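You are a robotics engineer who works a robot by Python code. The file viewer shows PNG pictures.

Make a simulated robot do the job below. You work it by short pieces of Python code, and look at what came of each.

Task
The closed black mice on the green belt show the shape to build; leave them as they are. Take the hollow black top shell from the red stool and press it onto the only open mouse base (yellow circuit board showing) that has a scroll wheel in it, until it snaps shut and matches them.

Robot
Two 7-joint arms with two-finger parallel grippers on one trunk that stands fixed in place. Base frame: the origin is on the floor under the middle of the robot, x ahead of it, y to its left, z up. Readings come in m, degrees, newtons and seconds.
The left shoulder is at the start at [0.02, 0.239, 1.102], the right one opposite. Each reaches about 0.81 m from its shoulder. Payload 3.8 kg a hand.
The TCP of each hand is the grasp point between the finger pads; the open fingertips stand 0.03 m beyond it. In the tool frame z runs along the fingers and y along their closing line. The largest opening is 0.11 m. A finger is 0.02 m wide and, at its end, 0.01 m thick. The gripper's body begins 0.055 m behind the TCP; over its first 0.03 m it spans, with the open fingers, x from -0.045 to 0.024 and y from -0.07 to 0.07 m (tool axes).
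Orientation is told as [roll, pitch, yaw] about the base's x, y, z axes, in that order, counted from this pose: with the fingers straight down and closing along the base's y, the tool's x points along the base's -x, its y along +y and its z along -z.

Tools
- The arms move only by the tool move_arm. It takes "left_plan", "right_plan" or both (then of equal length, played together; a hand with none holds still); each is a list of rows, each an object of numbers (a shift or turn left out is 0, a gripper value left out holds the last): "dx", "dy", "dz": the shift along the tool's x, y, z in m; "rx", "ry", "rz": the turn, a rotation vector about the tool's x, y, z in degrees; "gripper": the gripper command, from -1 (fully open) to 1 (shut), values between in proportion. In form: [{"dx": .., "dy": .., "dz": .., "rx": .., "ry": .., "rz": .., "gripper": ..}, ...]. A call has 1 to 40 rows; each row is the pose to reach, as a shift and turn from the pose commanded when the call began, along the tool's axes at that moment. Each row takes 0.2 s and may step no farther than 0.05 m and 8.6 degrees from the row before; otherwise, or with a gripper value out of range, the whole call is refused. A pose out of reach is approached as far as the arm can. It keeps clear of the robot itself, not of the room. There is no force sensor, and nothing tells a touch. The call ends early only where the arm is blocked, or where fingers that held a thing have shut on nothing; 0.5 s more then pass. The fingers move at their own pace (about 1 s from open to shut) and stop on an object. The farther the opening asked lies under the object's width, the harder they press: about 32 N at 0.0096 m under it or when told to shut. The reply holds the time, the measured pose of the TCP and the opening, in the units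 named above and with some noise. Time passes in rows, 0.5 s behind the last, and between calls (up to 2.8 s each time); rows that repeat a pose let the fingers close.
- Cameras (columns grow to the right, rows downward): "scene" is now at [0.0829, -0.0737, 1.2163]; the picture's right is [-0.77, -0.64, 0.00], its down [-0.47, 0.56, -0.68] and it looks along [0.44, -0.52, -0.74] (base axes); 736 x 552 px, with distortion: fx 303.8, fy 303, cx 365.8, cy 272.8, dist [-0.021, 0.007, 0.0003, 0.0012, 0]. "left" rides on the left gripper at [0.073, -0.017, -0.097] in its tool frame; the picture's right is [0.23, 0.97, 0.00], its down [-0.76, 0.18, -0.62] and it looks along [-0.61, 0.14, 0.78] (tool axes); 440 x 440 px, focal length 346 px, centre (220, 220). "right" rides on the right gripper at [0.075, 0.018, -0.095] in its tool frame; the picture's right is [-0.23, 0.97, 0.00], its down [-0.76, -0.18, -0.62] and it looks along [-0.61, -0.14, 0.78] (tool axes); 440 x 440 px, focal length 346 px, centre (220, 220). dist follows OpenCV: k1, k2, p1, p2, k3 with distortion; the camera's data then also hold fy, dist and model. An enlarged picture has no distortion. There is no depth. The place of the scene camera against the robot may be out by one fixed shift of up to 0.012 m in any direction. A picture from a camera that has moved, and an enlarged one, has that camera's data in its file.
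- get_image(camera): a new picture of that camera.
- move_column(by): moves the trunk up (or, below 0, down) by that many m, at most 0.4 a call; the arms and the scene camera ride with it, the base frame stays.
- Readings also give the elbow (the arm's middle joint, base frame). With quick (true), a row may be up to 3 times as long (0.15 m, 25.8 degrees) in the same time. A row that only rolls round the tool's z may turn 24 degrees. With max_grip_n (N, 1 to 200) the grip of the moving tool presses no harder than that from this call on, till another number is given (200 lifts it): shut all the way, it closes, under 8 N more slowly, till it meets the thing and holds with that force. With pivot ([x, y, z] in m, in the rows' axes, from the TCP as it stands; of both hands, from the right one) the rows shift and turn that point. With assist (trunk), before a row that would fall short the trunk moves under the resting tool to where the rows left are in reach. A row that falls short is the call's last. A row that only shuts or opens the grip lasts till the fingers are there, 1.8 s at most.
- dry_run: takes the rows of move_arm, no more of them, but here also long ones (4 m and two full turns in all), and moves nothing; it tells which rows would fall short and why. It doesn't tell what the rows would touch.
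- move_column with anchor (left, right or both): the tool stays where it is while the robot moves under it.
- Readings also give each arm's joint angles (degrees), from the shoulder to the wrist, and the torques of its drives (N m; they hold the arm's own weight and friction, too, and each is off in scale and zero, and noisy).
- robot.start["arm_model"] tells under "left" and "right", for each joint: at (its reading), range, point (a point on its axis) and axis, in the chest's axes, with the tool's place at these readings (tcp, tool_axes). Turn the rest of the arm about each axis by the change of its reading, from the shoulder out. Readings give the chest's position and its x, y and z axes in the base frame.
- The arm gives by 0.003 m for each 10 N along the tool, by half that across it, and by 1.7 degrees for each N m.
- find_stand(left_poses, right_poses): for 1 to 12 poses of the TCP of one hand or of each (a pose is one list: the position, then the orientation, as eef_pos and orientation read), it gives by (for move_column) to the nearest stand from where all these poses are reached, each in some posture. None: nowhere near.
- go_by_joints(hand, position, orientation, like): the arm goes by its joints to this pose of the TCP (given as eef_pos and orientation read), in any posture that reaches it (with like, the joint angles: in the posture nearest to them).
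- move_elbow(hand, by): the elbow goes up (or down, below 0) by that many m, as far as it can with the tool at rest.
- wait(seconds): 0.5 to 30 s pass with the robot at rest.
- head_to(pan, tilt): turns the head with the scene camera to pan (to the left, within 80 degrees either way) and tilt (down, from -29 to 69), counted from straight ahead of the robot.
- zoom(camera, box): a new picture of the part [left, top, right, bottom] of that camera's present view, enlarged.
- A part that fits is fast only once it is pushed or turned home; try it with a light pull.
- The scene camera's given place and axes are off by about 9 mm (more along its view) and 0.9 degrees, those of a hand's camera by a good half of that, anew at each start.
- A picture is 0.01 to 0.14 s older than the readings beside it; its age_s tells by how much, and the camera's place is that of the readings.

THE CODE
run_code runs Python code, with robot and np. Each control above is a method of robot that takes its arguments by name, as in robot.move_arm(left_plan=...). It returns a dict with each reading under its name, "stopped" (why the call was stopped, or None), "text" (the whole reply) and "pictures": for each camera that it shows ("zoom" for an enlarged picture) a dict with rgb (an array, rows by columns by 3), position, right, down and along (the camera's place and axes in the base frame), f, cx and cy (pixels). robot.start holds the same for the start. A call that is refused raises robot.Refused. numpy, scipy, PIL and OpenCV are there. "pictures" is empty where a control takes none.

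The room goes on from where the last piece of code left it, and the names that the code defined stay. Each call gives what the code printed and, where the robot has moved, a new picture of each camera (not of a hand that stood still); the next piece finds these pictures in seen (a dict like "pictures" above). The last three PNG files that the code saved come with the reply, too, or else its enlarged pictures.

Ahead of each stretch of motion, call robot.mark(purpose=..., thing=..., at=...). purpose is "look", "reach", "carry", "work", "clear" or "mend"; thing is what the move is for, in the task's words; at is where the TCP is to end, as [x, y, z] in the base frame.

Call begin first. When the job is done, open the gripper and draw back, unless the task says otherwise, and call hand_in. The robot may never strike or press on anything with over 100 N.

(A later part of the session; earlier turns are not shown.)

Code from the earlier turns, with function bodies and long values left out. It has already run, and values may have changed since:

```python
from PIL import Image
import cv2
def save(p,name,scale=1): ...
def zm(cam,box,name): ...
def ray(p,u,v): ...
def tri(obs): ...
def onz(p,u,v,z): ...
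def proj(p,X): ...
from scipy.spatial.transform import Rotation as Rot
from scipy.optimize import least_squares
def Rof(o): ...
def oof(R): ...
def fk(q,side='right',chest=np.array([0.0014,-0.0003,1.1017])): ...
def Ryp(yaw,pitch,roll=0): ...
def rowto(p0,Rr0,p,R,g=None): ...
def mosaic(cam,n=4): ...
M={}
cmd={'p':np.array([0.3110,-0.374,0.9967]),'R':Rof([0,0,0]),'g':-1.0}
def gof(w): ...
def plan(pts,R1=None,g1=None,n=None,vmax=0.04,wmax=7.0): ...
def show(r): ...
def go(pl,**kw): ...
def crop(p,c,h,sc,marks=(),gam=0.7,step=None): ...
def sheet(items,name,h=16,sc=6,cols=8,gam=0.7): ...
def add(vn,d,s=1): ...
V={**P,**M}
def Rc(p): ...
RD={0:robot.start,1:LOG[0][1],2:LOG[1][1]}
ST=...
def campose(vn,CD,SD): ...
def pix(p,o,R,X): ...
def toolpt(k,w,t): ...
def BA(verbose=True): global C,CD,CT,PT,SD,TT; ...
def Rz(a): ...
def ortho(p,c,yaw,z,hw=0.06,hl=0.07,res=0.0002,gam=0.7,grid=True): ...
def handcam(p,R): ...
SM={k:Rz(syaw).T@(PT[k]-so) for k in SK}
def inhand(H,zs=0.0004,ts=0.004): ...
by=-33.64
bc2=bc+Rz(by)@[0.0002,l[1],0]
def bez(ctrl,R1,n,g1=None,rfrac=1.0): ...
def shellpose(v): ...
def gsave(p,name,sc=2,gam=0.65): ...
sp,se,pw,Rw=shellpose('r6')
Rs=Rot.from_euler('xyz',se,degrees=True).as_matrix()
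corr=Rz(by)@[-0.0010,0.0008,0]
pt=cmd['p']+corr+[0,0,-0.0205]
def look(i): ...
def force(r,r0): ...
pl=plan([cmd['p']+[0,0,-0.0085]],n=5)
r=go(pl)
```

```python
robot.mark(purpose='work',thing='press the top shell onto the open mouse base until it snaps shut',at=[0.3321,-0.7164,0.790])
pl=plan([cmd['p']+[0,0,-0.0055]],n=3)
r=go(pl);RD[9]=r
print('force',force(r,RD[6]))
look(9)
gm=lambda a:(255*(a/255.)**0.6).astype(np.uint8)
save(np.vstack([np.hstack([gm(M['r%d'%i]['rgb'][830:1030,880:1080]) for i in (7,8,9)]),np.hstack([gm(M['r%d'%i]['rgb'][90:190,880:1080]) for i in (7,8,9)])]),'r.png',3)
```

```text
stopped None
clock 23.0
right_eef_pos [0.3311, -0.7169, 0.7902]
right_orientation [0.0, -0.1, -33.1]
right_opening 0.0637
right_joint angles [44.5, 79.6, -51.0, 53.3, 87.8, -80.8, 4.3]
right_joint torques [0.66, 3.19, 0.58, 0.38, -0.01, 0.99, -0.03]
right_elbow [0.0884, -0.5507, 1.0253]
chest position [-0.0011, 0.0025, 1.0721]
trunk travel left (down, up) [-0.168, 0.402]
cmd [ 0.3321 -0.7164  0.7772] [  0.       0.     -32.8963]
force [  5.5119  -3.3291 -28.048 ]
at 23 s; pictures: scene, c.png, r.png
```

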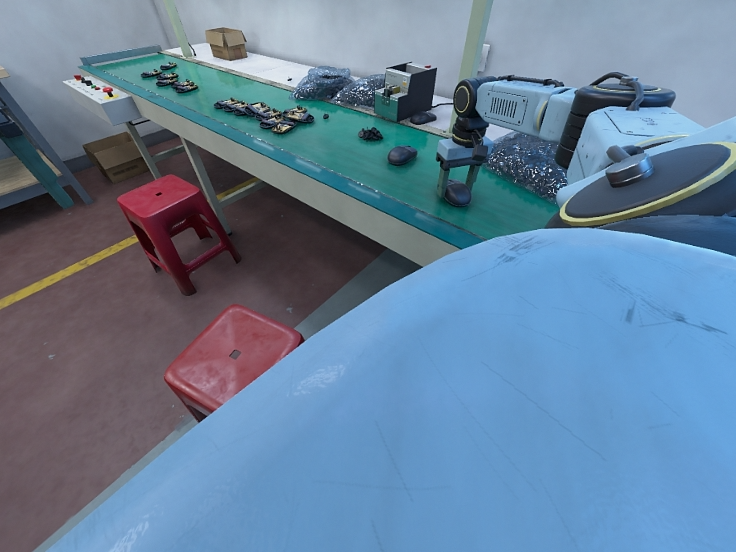

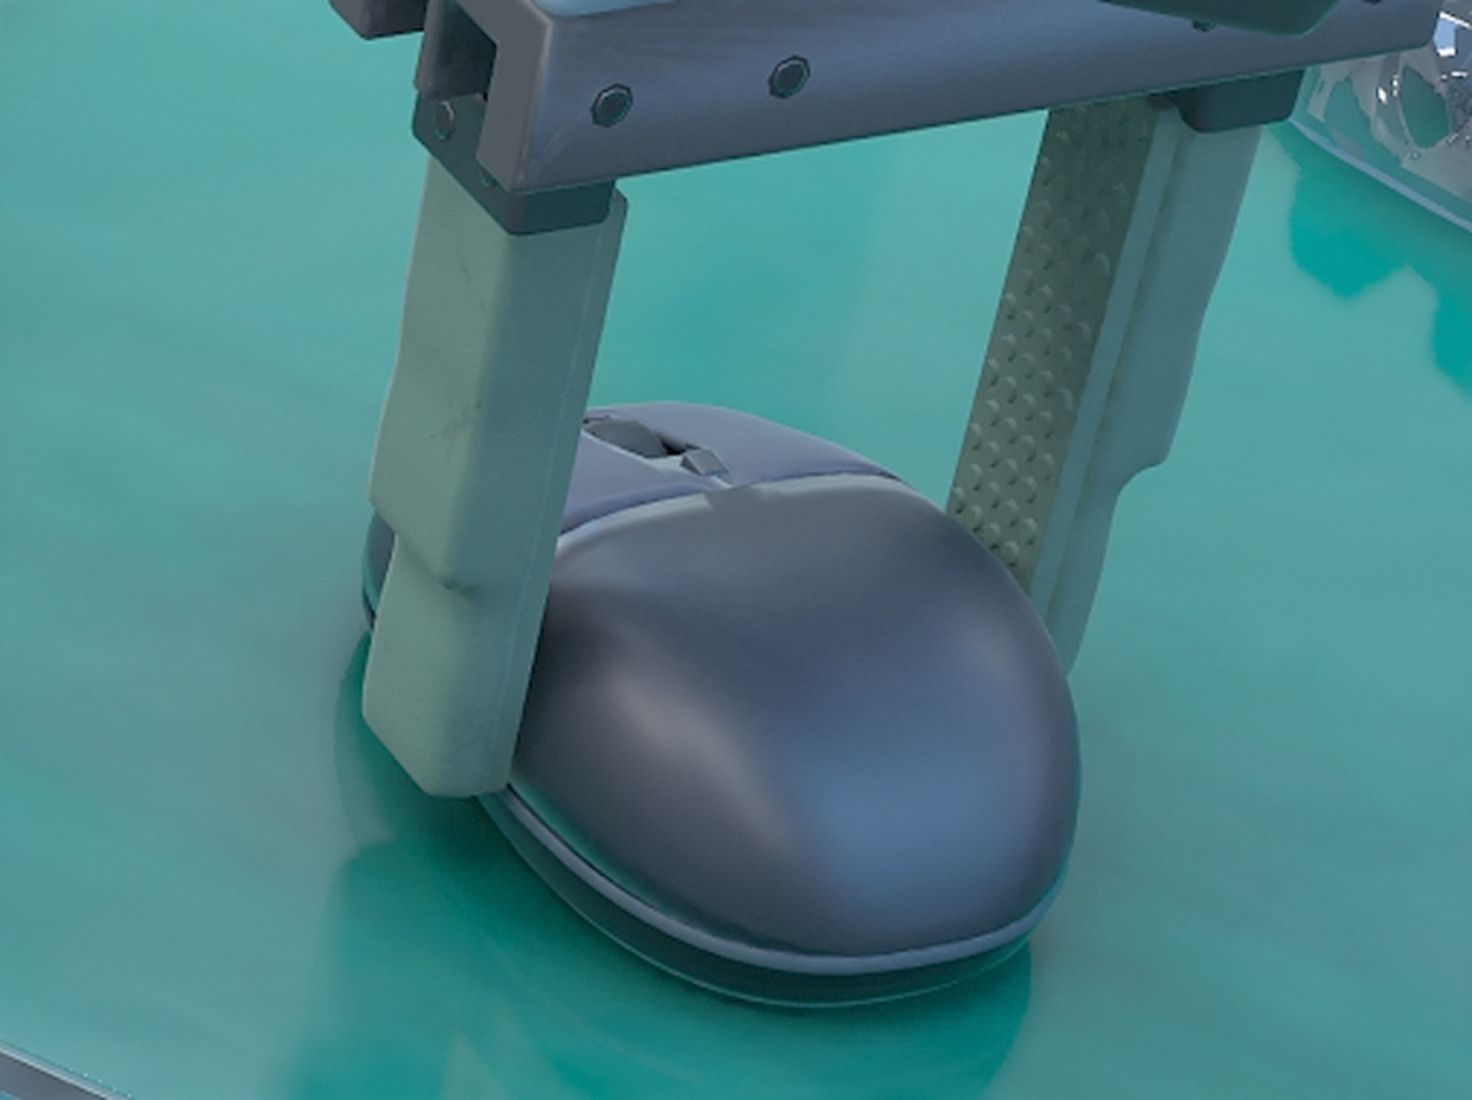

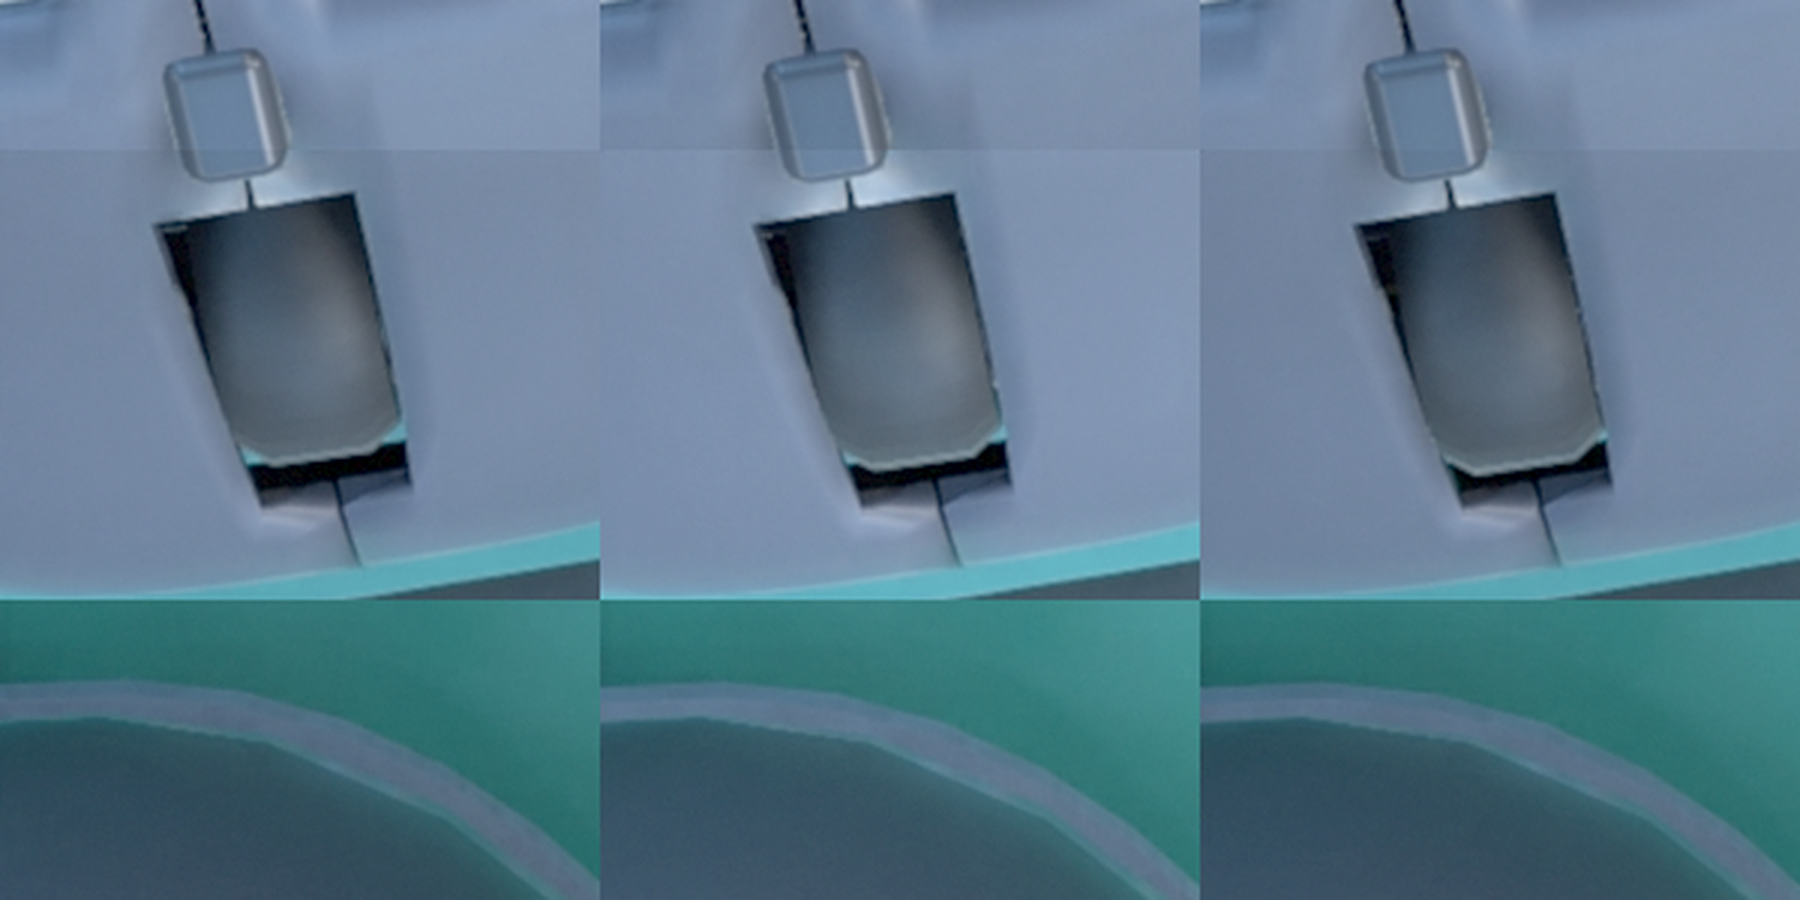

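```python
def shift(a,b,box,init=(0,0),mask=None):
    x0,y0,x1,y1=box
    A=cv2.GaussianBlur(a.astype(np.float32),(0,0),1.0);B=cv2.GaussianBlur(b.astype(np.float32),(0,0),1.0)
    X,Y=np.meshgrid(np.arange(x0,x1),np.arange(y0,y1));m=np.ones(X.shape,bool) if mask is None else mask[y0:y1,x0:x1]
    from scipy.ndimage import map_coordinates
    T=A[y0:y1,x0:x1][m]
    def f(x):
        S=np.stack([map_coordinates(B[...,c],[Y[m]+x[1],X[m]+x[0]],order=1) for c in range(3)],1).astype(float)
        return ((S-S.mean(0))/S.std()-(T-T.mean(0))/T.std()).ravel()
    return least_squares(f,np.array(init,float)+0.13,diff_step=None,jac=lambda x:np.stack([(f(x+e*0.25)-f(x-e*0.25))/0.5 for e in np.eye(2)],1)).x
for i in (7,8,9):
    a,b=M['r6']['rgb'],M['r%d'%i]['rgb']
    print(i,'fingers',shift(a,b,(455,770,560,860)),shift(a,b,(1340,590,1460,700)),'dpi',shift(a,b,(925,835,985,878)),'wheel',shift(M['r7']['rgb'],b,(972,972,1004,988),(0,(i-7)*2)))
mk=np.zeros((550,736),np.uint8);cv2.fillPoly(mk,[np.array([(255,400),(300,443),(360,468),(420,474),(480,465),(520,448),(522,462),(480,487),(410,500),(340,485),(280,450),(248,412)])],1)
for i in (7,8,9):
    a,b=V['b6']['rgb'],V['b%d'%i]['rgb']
    print(i,'base',shift(a,b,(240,390,540,510),(0,4),mk>0),'bg',shift(a,b,(680,40,730,100)),'dpi',shift(a,b,(355,130,392,152),((-17,83),(-19,88),(-21,90))[i-7]))
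save(np.hstack([np.array(crop(V['sample6'],(440,190),70,6,[(818/2,326/2),(960/2,461/2)])),np.array(crop(V['sample2'],(440,190),70,6,[(822/2,322/2),(970/2,445/2)]))]),'a.png')
```

```text
7 fingers [-0.7584  0.6012] [-0.0276  0.2376] dpi [-0.0521 -0.0376] wheel [-0. -0.]
8 fingers [-0.5457  0.5244] [-0.0073  0.2372] dpi [ 0.0088 -0.0336] wheel [-0.5998  1.6965]
9 fingers [-0.8788  0.6178] [0.3767 0.2661] dpi [ 0.1388 -0.0678] wheel [-0.6465  3.2277]
7 base [2.3891 3.2415] bg [ 0.5935 -2.6338] dpi [-17.1836  82.0813]
8 base [1.319  5.5233] bg [-0.7541  0.4285] dpi [-18.1188  86.3882]
9 base [-0.7738  6.7404] bg [-2.4761  2.8935] dpi [-19.9414  89.0495]
at 23 s; pictures: a.png
```

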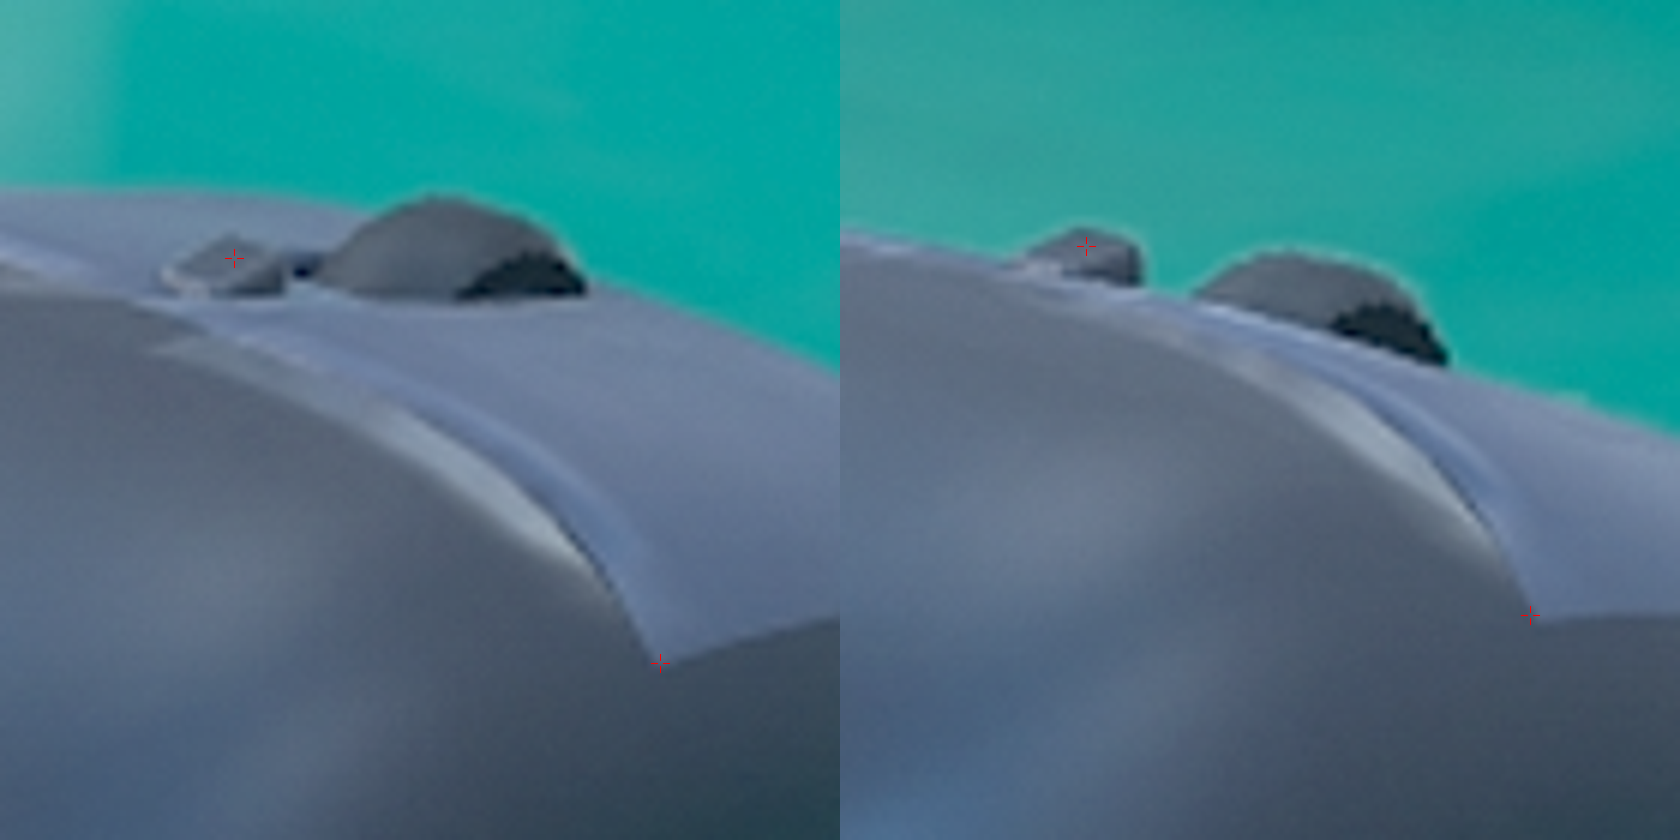

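```python
def cr(p,x0,y0,w,h,sc,gam=0.55):
    return np.array(Image.fromarray((255*(p['rgb'][y0:y0+h,x0:x0+w]/255.)**gam).astype(np.uint8)).resize((w*sc,h*sc),Image.BICUBIC))
save(np.vstack([cr(V['b6'],235,420,320,82,5),cr(V['b7'],237,423,320,82,5),cr(V['b9'],234,427,320,82,5),cr(V['sample6'],190,315,320,82,5)]),'a.png')
save(np.vstack([np.hstack([cr(V['b2'],210,265,60,45,10),cr(V['b5'],232,255,60,45,10),cr(V['z4'],230,275,60,45,10)]),np.hstack([cr(V['sample2'],470,280,60,45,10),cr(V['sample6'],465,272,60,45,10),cr(M['r5'],430,470,60,45,10)])]),'b.png')
```

```text
at 23 s; pictures: a.png, b.png
```

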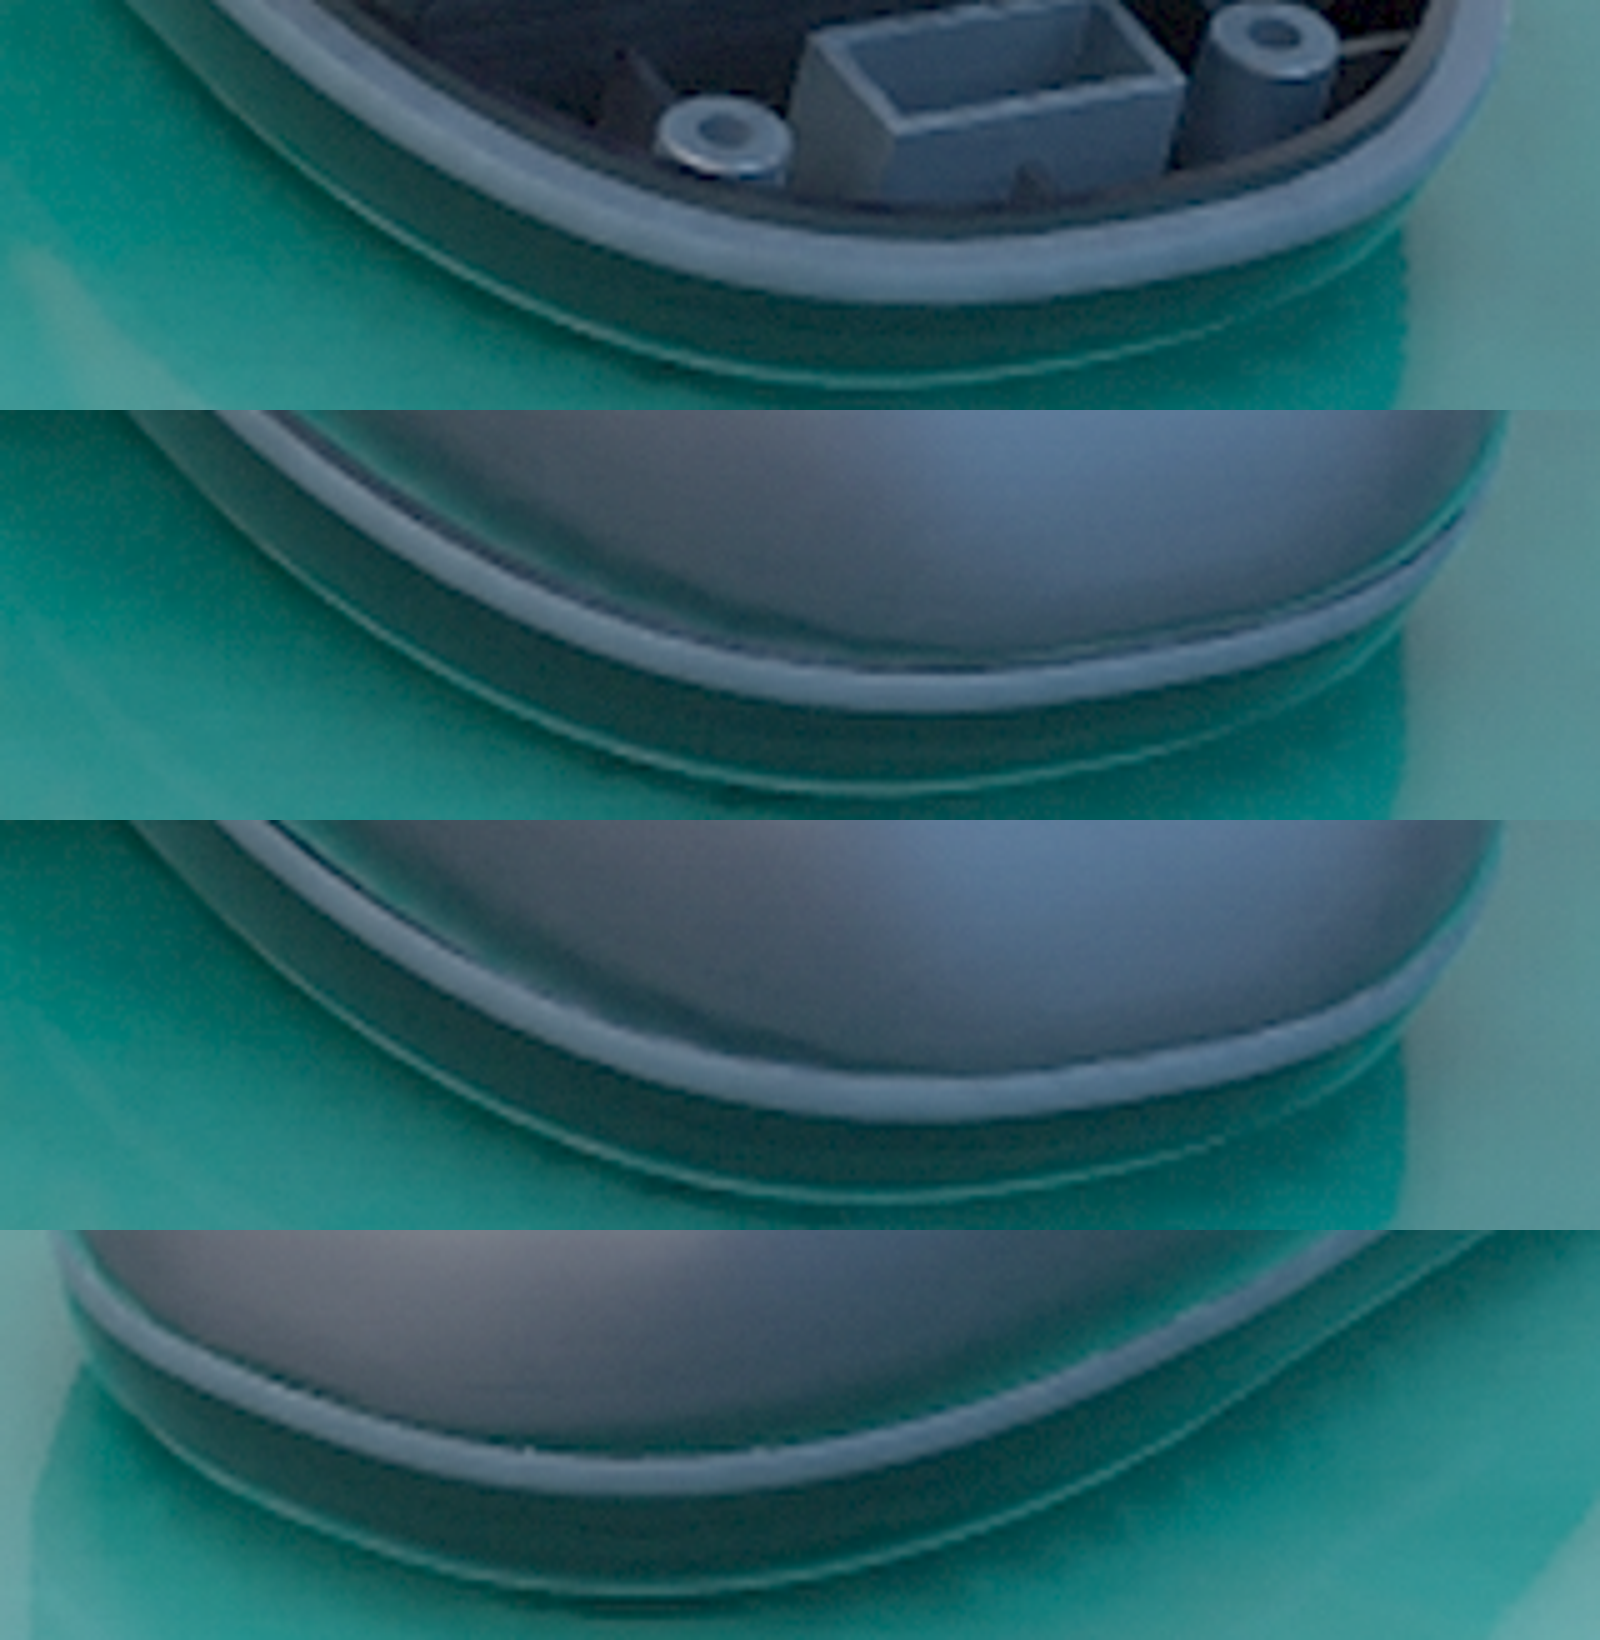

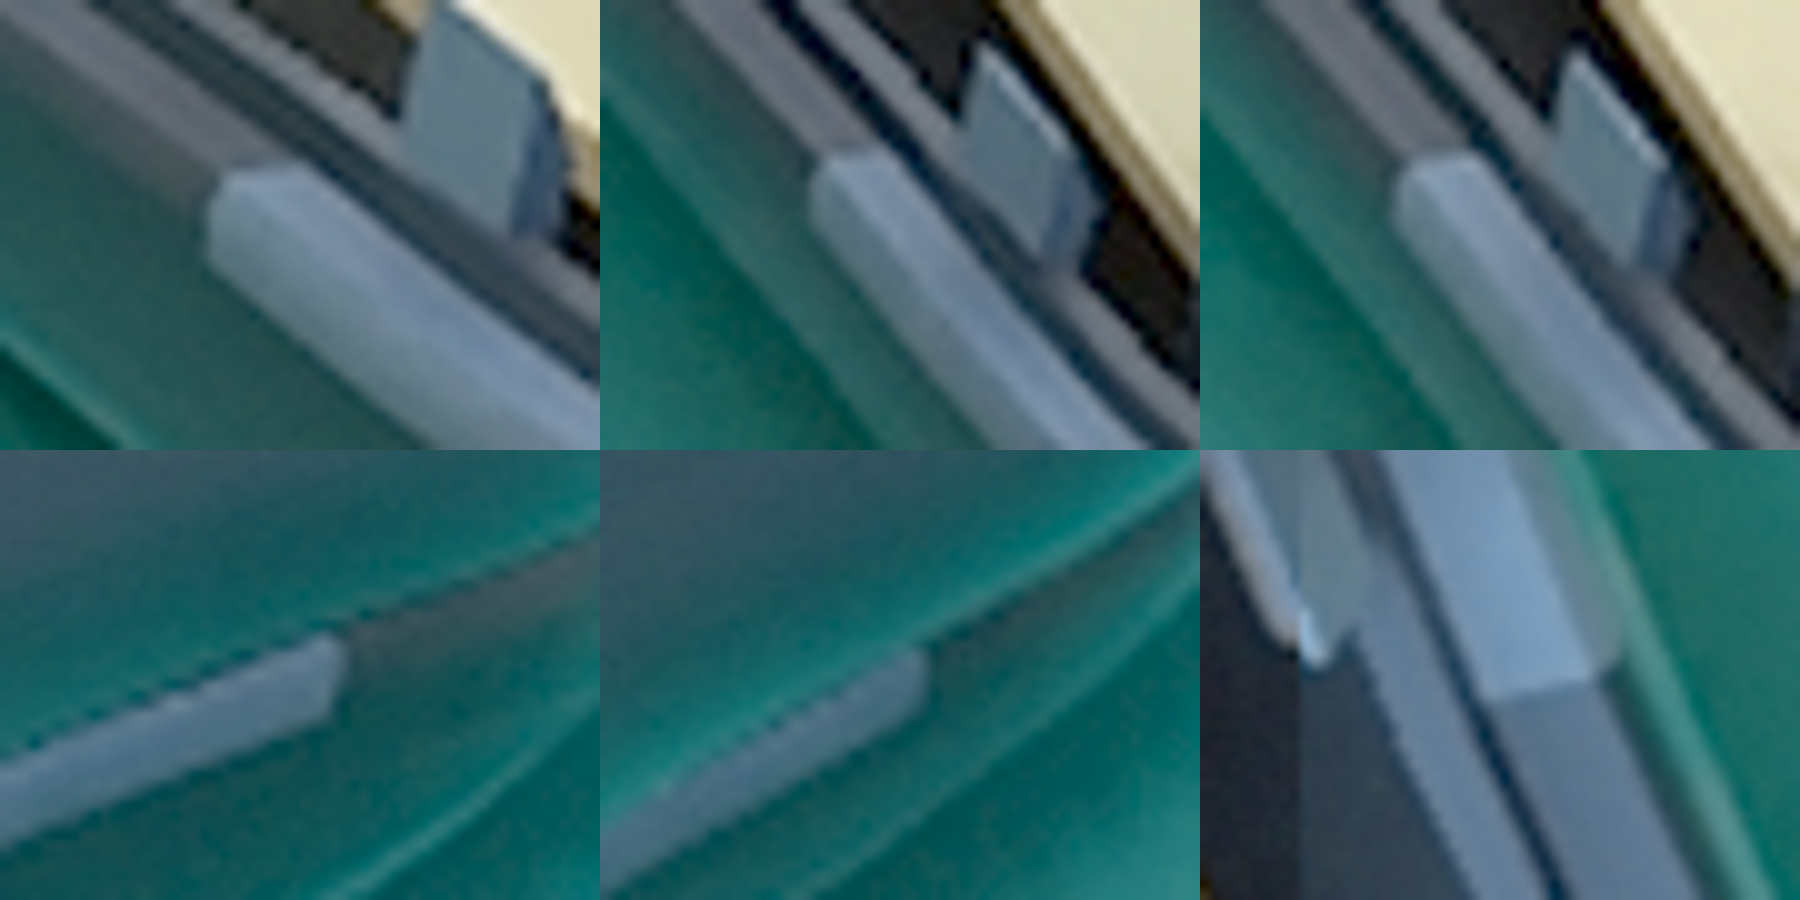

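```python
print('ours band low',tri([(C['b2'],230.7,291.2),(C['b5'],253,276.7),(C['z4'],249.2,297)]))
print('sample band low',tri([(C['sample2'],503.5,306.2),(C['sample6'],497.5,297.2)]),'dpi',tri([(C['sample2'],411,161),(C['sample6'],409,163)]),'pR',tri([(C['sample2'],485.3,223.5),(C['sample6'],480,231)]))
robot.mark(purpose='work',thing='light pull on the top shell to check that it has snapped shut',at=[0.3321,-0.7164,0.796])
pl=plan([[cmd['p'][0],cmd['p'][1],0.7965]],n=6)
r=go(pl);RD[10]=r
print('force',force(r,RD[6]))
look(10)
for i in (9,10):
    a,b=M['r6']['rgb'],M['r%d'%i]['rgb']
    print(i,'fingers',shift(a,b,(455,770,560,860)),shift(a,b,(1340,590,1460,700)),'dpi',shift(a,b,(925,835,985,878)),'wheel',shift(M['r7']['rgb'],b,(972,972,1004,988),(0,2)))
save(np.vstack([np.hstack([gm(M['r%d'%i]['rgb'][830:1030,880:1080]) for i in (7,9,10)]),np.hstack([gm(M['r%d'%i]['rgb'][90:190,880:1080]) for i in (7,9,10)])]),'r.png',3)
```

```text
ours band low (array([ 0.3508, -0.6926,  0.7581]), [0.0, 0.0, 0.0])
sample band low (array([ 0.5183, -0.8115,  0.7579]), [0.0, 0.0]) dpi (array([ 0.5496, -0.8123,  0.7839]), [0.0, 0.0]) pR (array([ 0.5219, -0.805 ,  0.7768]), [0.0002, 0.0002])
stopped None
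clock 24.6
right_eef_pos [0.3325, -0.7167, 0.7947]
right_orientation [-0.1, 0.1, -33.0]
right_opening 0.0637
right_joint angles [44.7, 80.4, -50.7, 54.8, 87.4, -81.5, 5.1]
right_joint torques [7.21, 14.22, 6.7, 0.82, 0.13, 0.09, -0.06]
right_elbow [0.0885, -0.553, 1.0277]
chest position [0.0002, 0.0003, 1.0716]
trunk travel left (down, up) [-0.168, 0.402]
cmd [ 0.3321 -0.7164  0.7965] [  0.       0.     -32.8963]
force [-1.0992  0.0565  0.953 ]
9 fingers [-0.8788  0.6178] [0.3767 0.2661] dpi [ 0.1388 -0.0678] wheel [1.6342 2.7862]
10 fingers [-1.1785  0.8065] [ 0.3021 -0.0301] dpi [ 0.2786 -0.1052] wheel [ 0.87   -0.1215]
at 25 s; pictures: scene, right, c.png, r.png
```

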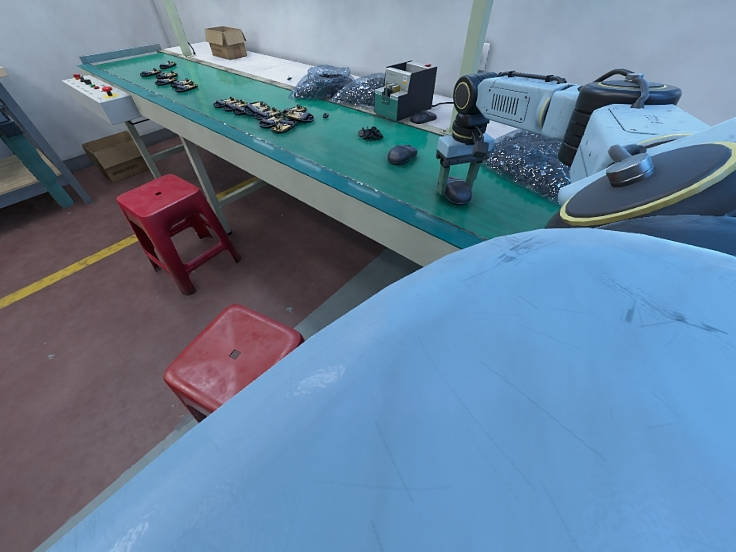

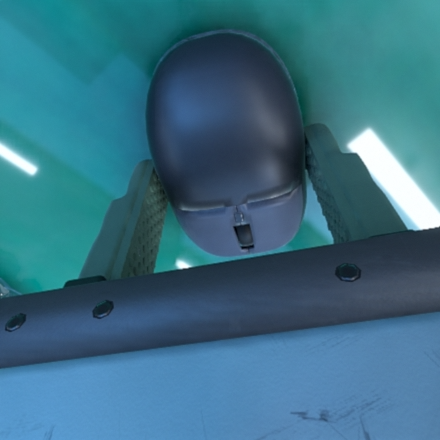

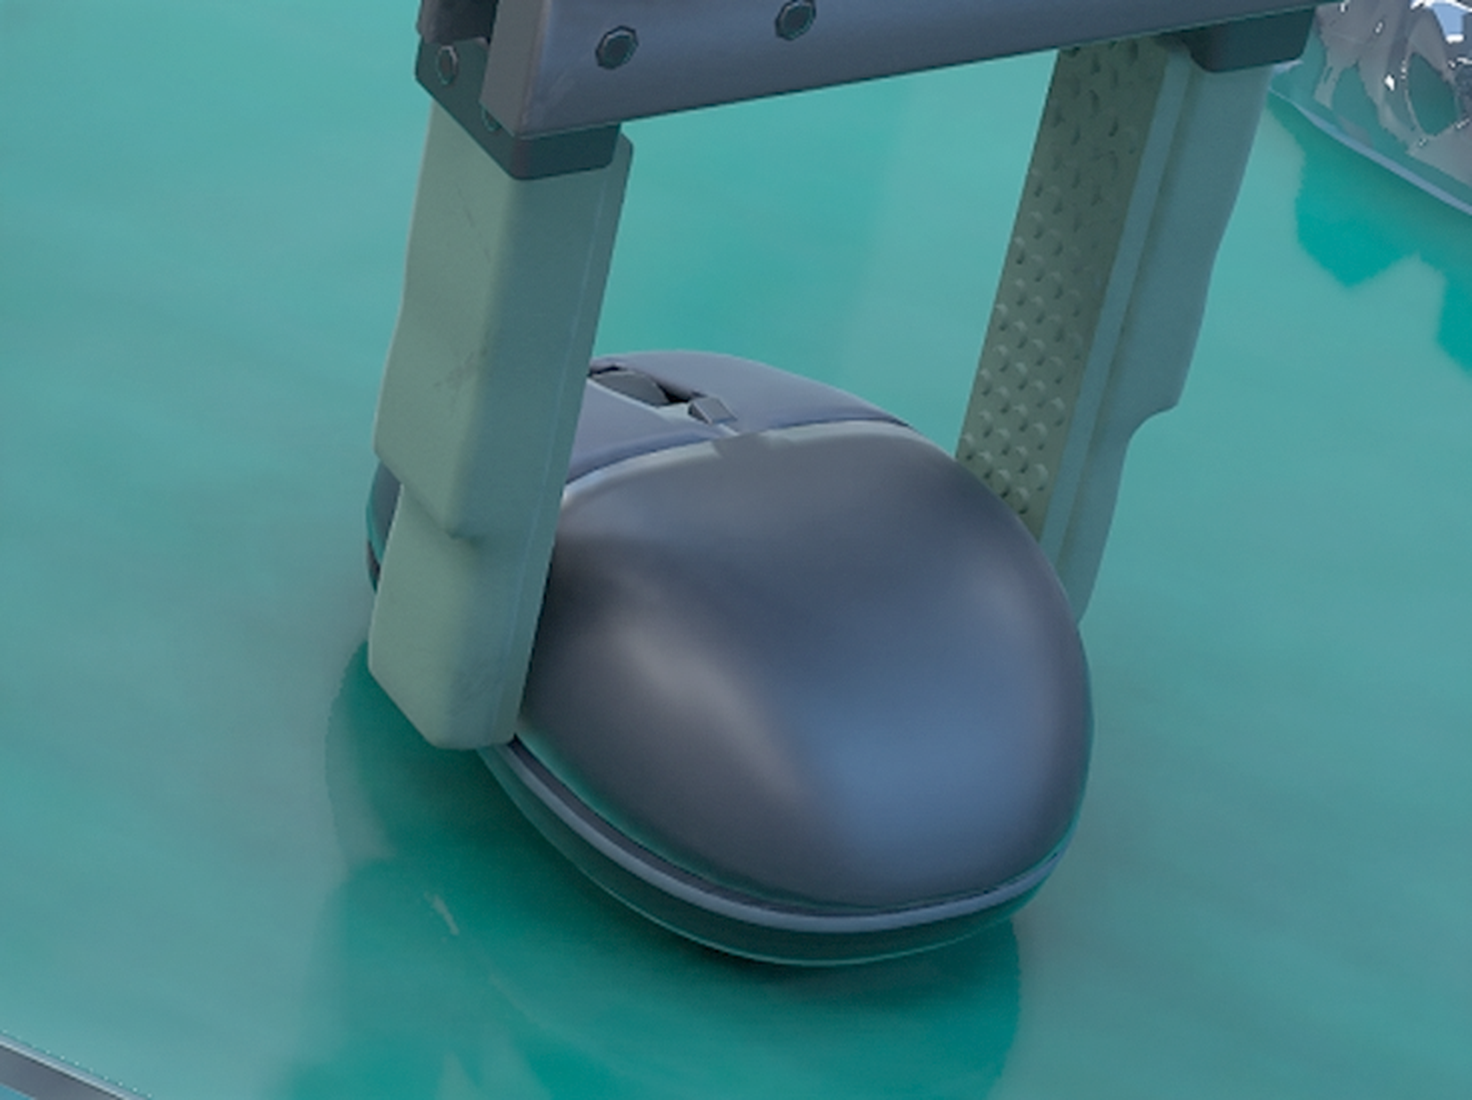

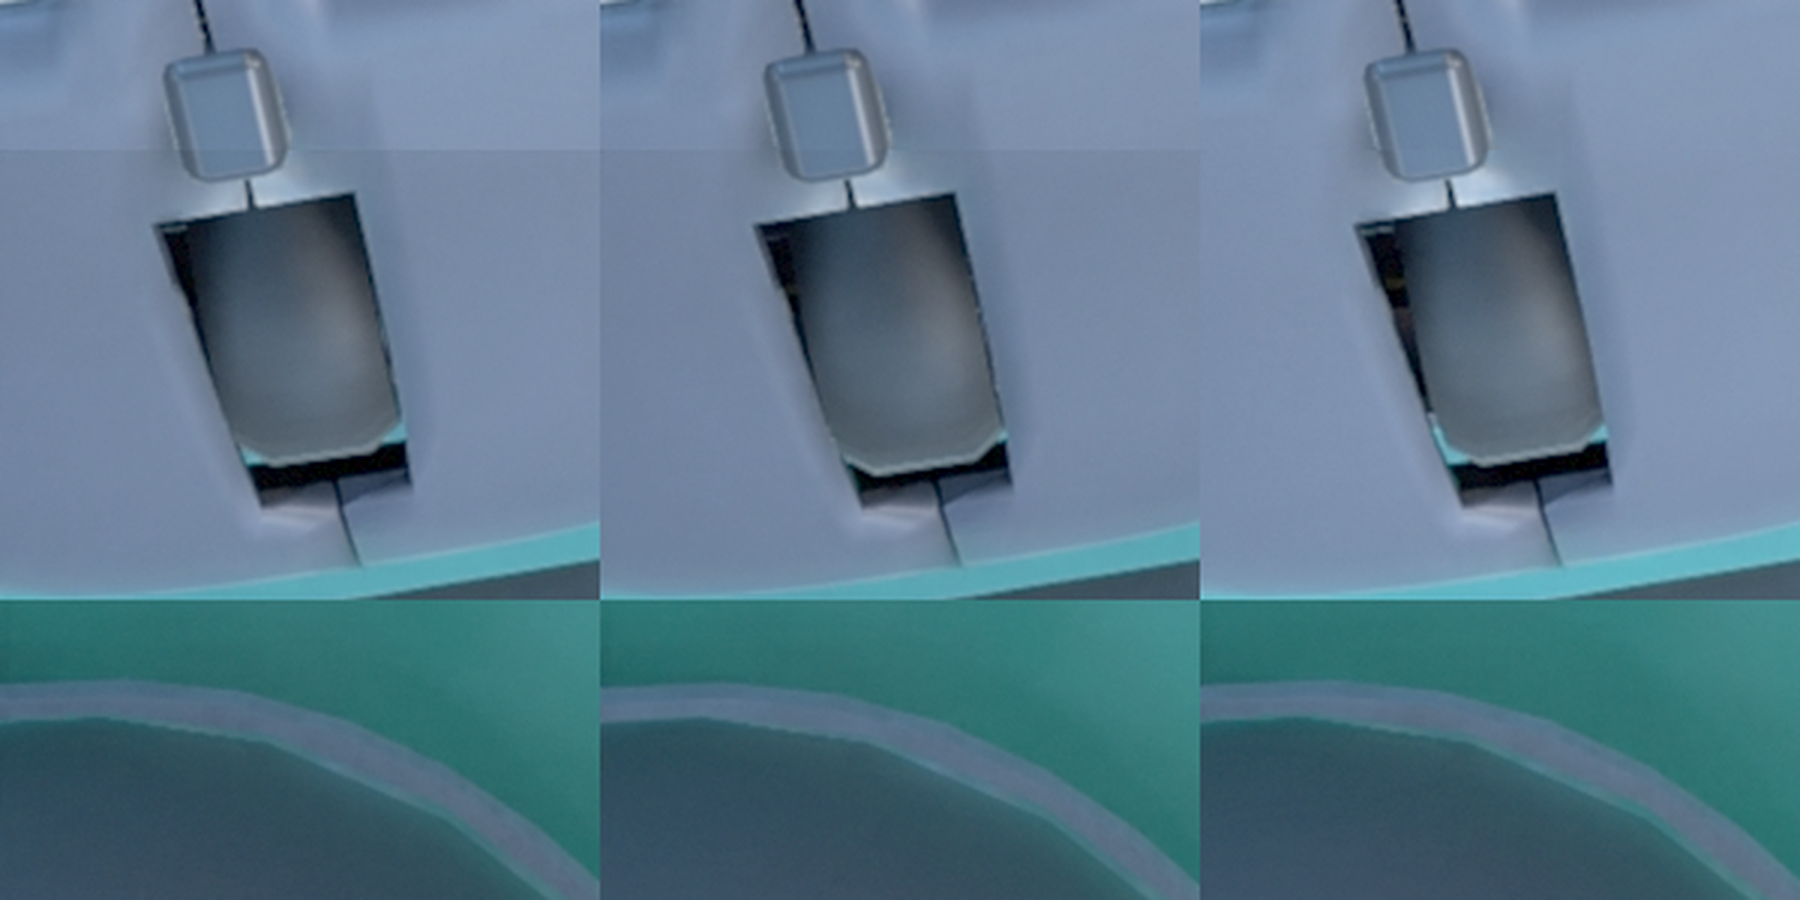

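```python
BA(False)
def side(p,dpi_px,dpi_z,yaw,y=0,x0=-0.07,x1=0.05,z0=-0.04,z1=0.01,res=0.000075,gam=0.55):
    D=onz(p,*dpi_px,dpi_z)
    xs=np.arange(x0,x1,res)+res/2;zs=np.arange(z1,z0,-res)-res/2
    X,Z=np.meshgrid(xs,zs);W=np.stack([X,0*X+y,Z],-1).reshape(-1,3)@Rz(yaw).T+D
    uv=(proj(p,W)-0.5).reshape(*X.shape,2).astype(np.float32)
    im=cv2.remap((255*(p['rgb']/255.)**gam).astype(np.uint8),uv[...,0],uv[...,1],cv2.INTER_CUBIC)
    for a in np.arange(-0.1,0.101,0.005):
        for b in np.arange(-0.1,0.101,0.005):
            cv2.drawMarker(im,(int(round((a-x0)/res)),int(round((z1-b)/res))),(255,255,0) if abs(a)>1e-6 and abs(b)>1e-6 else (0,255,0),cv2.MARKER_CROSS,5)
    return im
k=dict(x0=-0.01,x1=0.045,z0=-0.014,z1=0.006,res=0.00006)
save(np.vstack([np.hstack([side(C['sample6'],(409,163),0.7839,-92.3,**k),side(C['sample'],(502,283),0.7839,-92.3,**k)]),np.hstack([side(C['b9'],(353,229.3),0.785,by,**k),side(C['b10'],(357,204),0.791,by,**k)])]),'a.png')
save(np.hstack([cr(V['b6'],172,255,40,70,10),cr(V['b7'],174,258,40,70,10),cr(V['b9'],171,262,40,70,10),cr(V['b10'],174,241,40,70,10)]),'b.png')
```

```text
at 25 s; pictures: a.png, b.png
```

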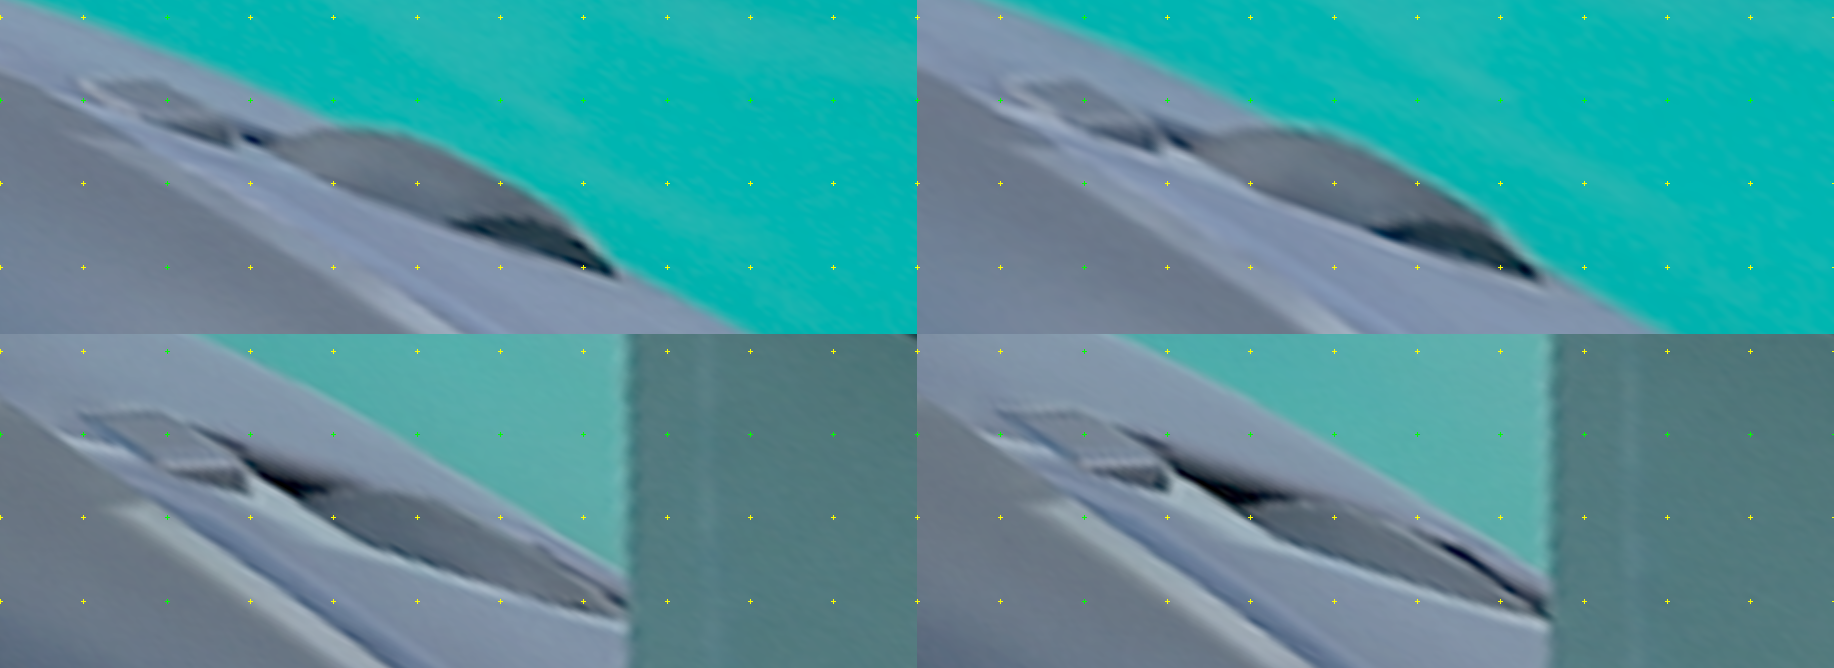

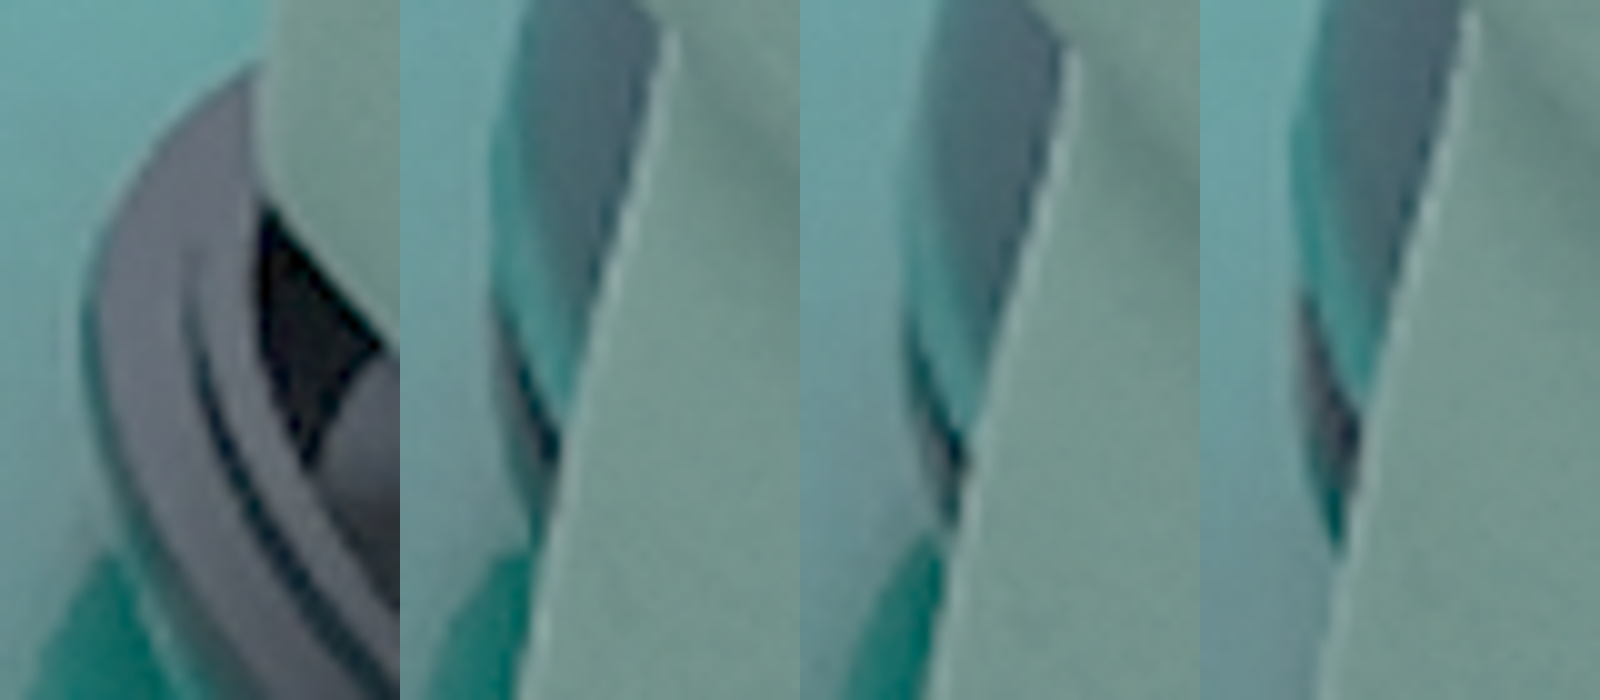

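```python
pd=np.array([cmd['p'][0],cmd['p'][1],0.7908])
robot.mark(purpose='work',thing='set the mouse down and free the fingertips from the base rim to press the top shell home',at=[float(a) for a in pd])
rows=plan([pd],n=3)[0]+[rowto(cmd['p'],cmd['R'],pd,cmd['R'],gof(0.074))]
r=go((rows,pd,cmd['R'],gof(0.074)));RD[11]=r
look(11);BA(False)
save(M['r11']['rgb'][:1200],'r.png')
save(np.vstack([np.hstack([gm(M['r%d'%i]['rgb'][830:1030,880:1080]) for i in (9,10,11)]),np.hstack([gm(M['r%d'%i]['rgb'][90:190,880:1080]) for i in (9,10,11)])]),'r2.png',3)
```

```text
stopped None
clock 25.7
right_eef_pos [0.3319, -0.7163, 0.7894]
right_orientation [-0.2, 0.1, -33.0]
right_opening 0.0748
right_joint angles [44.0, 80.4, -50.9, 54.9, 87.8, -80.8, 5.2]
right_joint torques [7.74, 14.37, 6.78, 0.83, 0.06, 0.02, -0.04]
right_elbow [0.0856, -0.5531, 1.0311]
chest position [0.0002, 0.0003, 1.0717]
trunk travel left (down, up) [-0.168, 0.402]
cmd [ 0.3321 -0.7164  0.7908] [  0.       0.     -32.8963]
at 26 s; pictures: scene, right, c.png, r.png, r2.png
```

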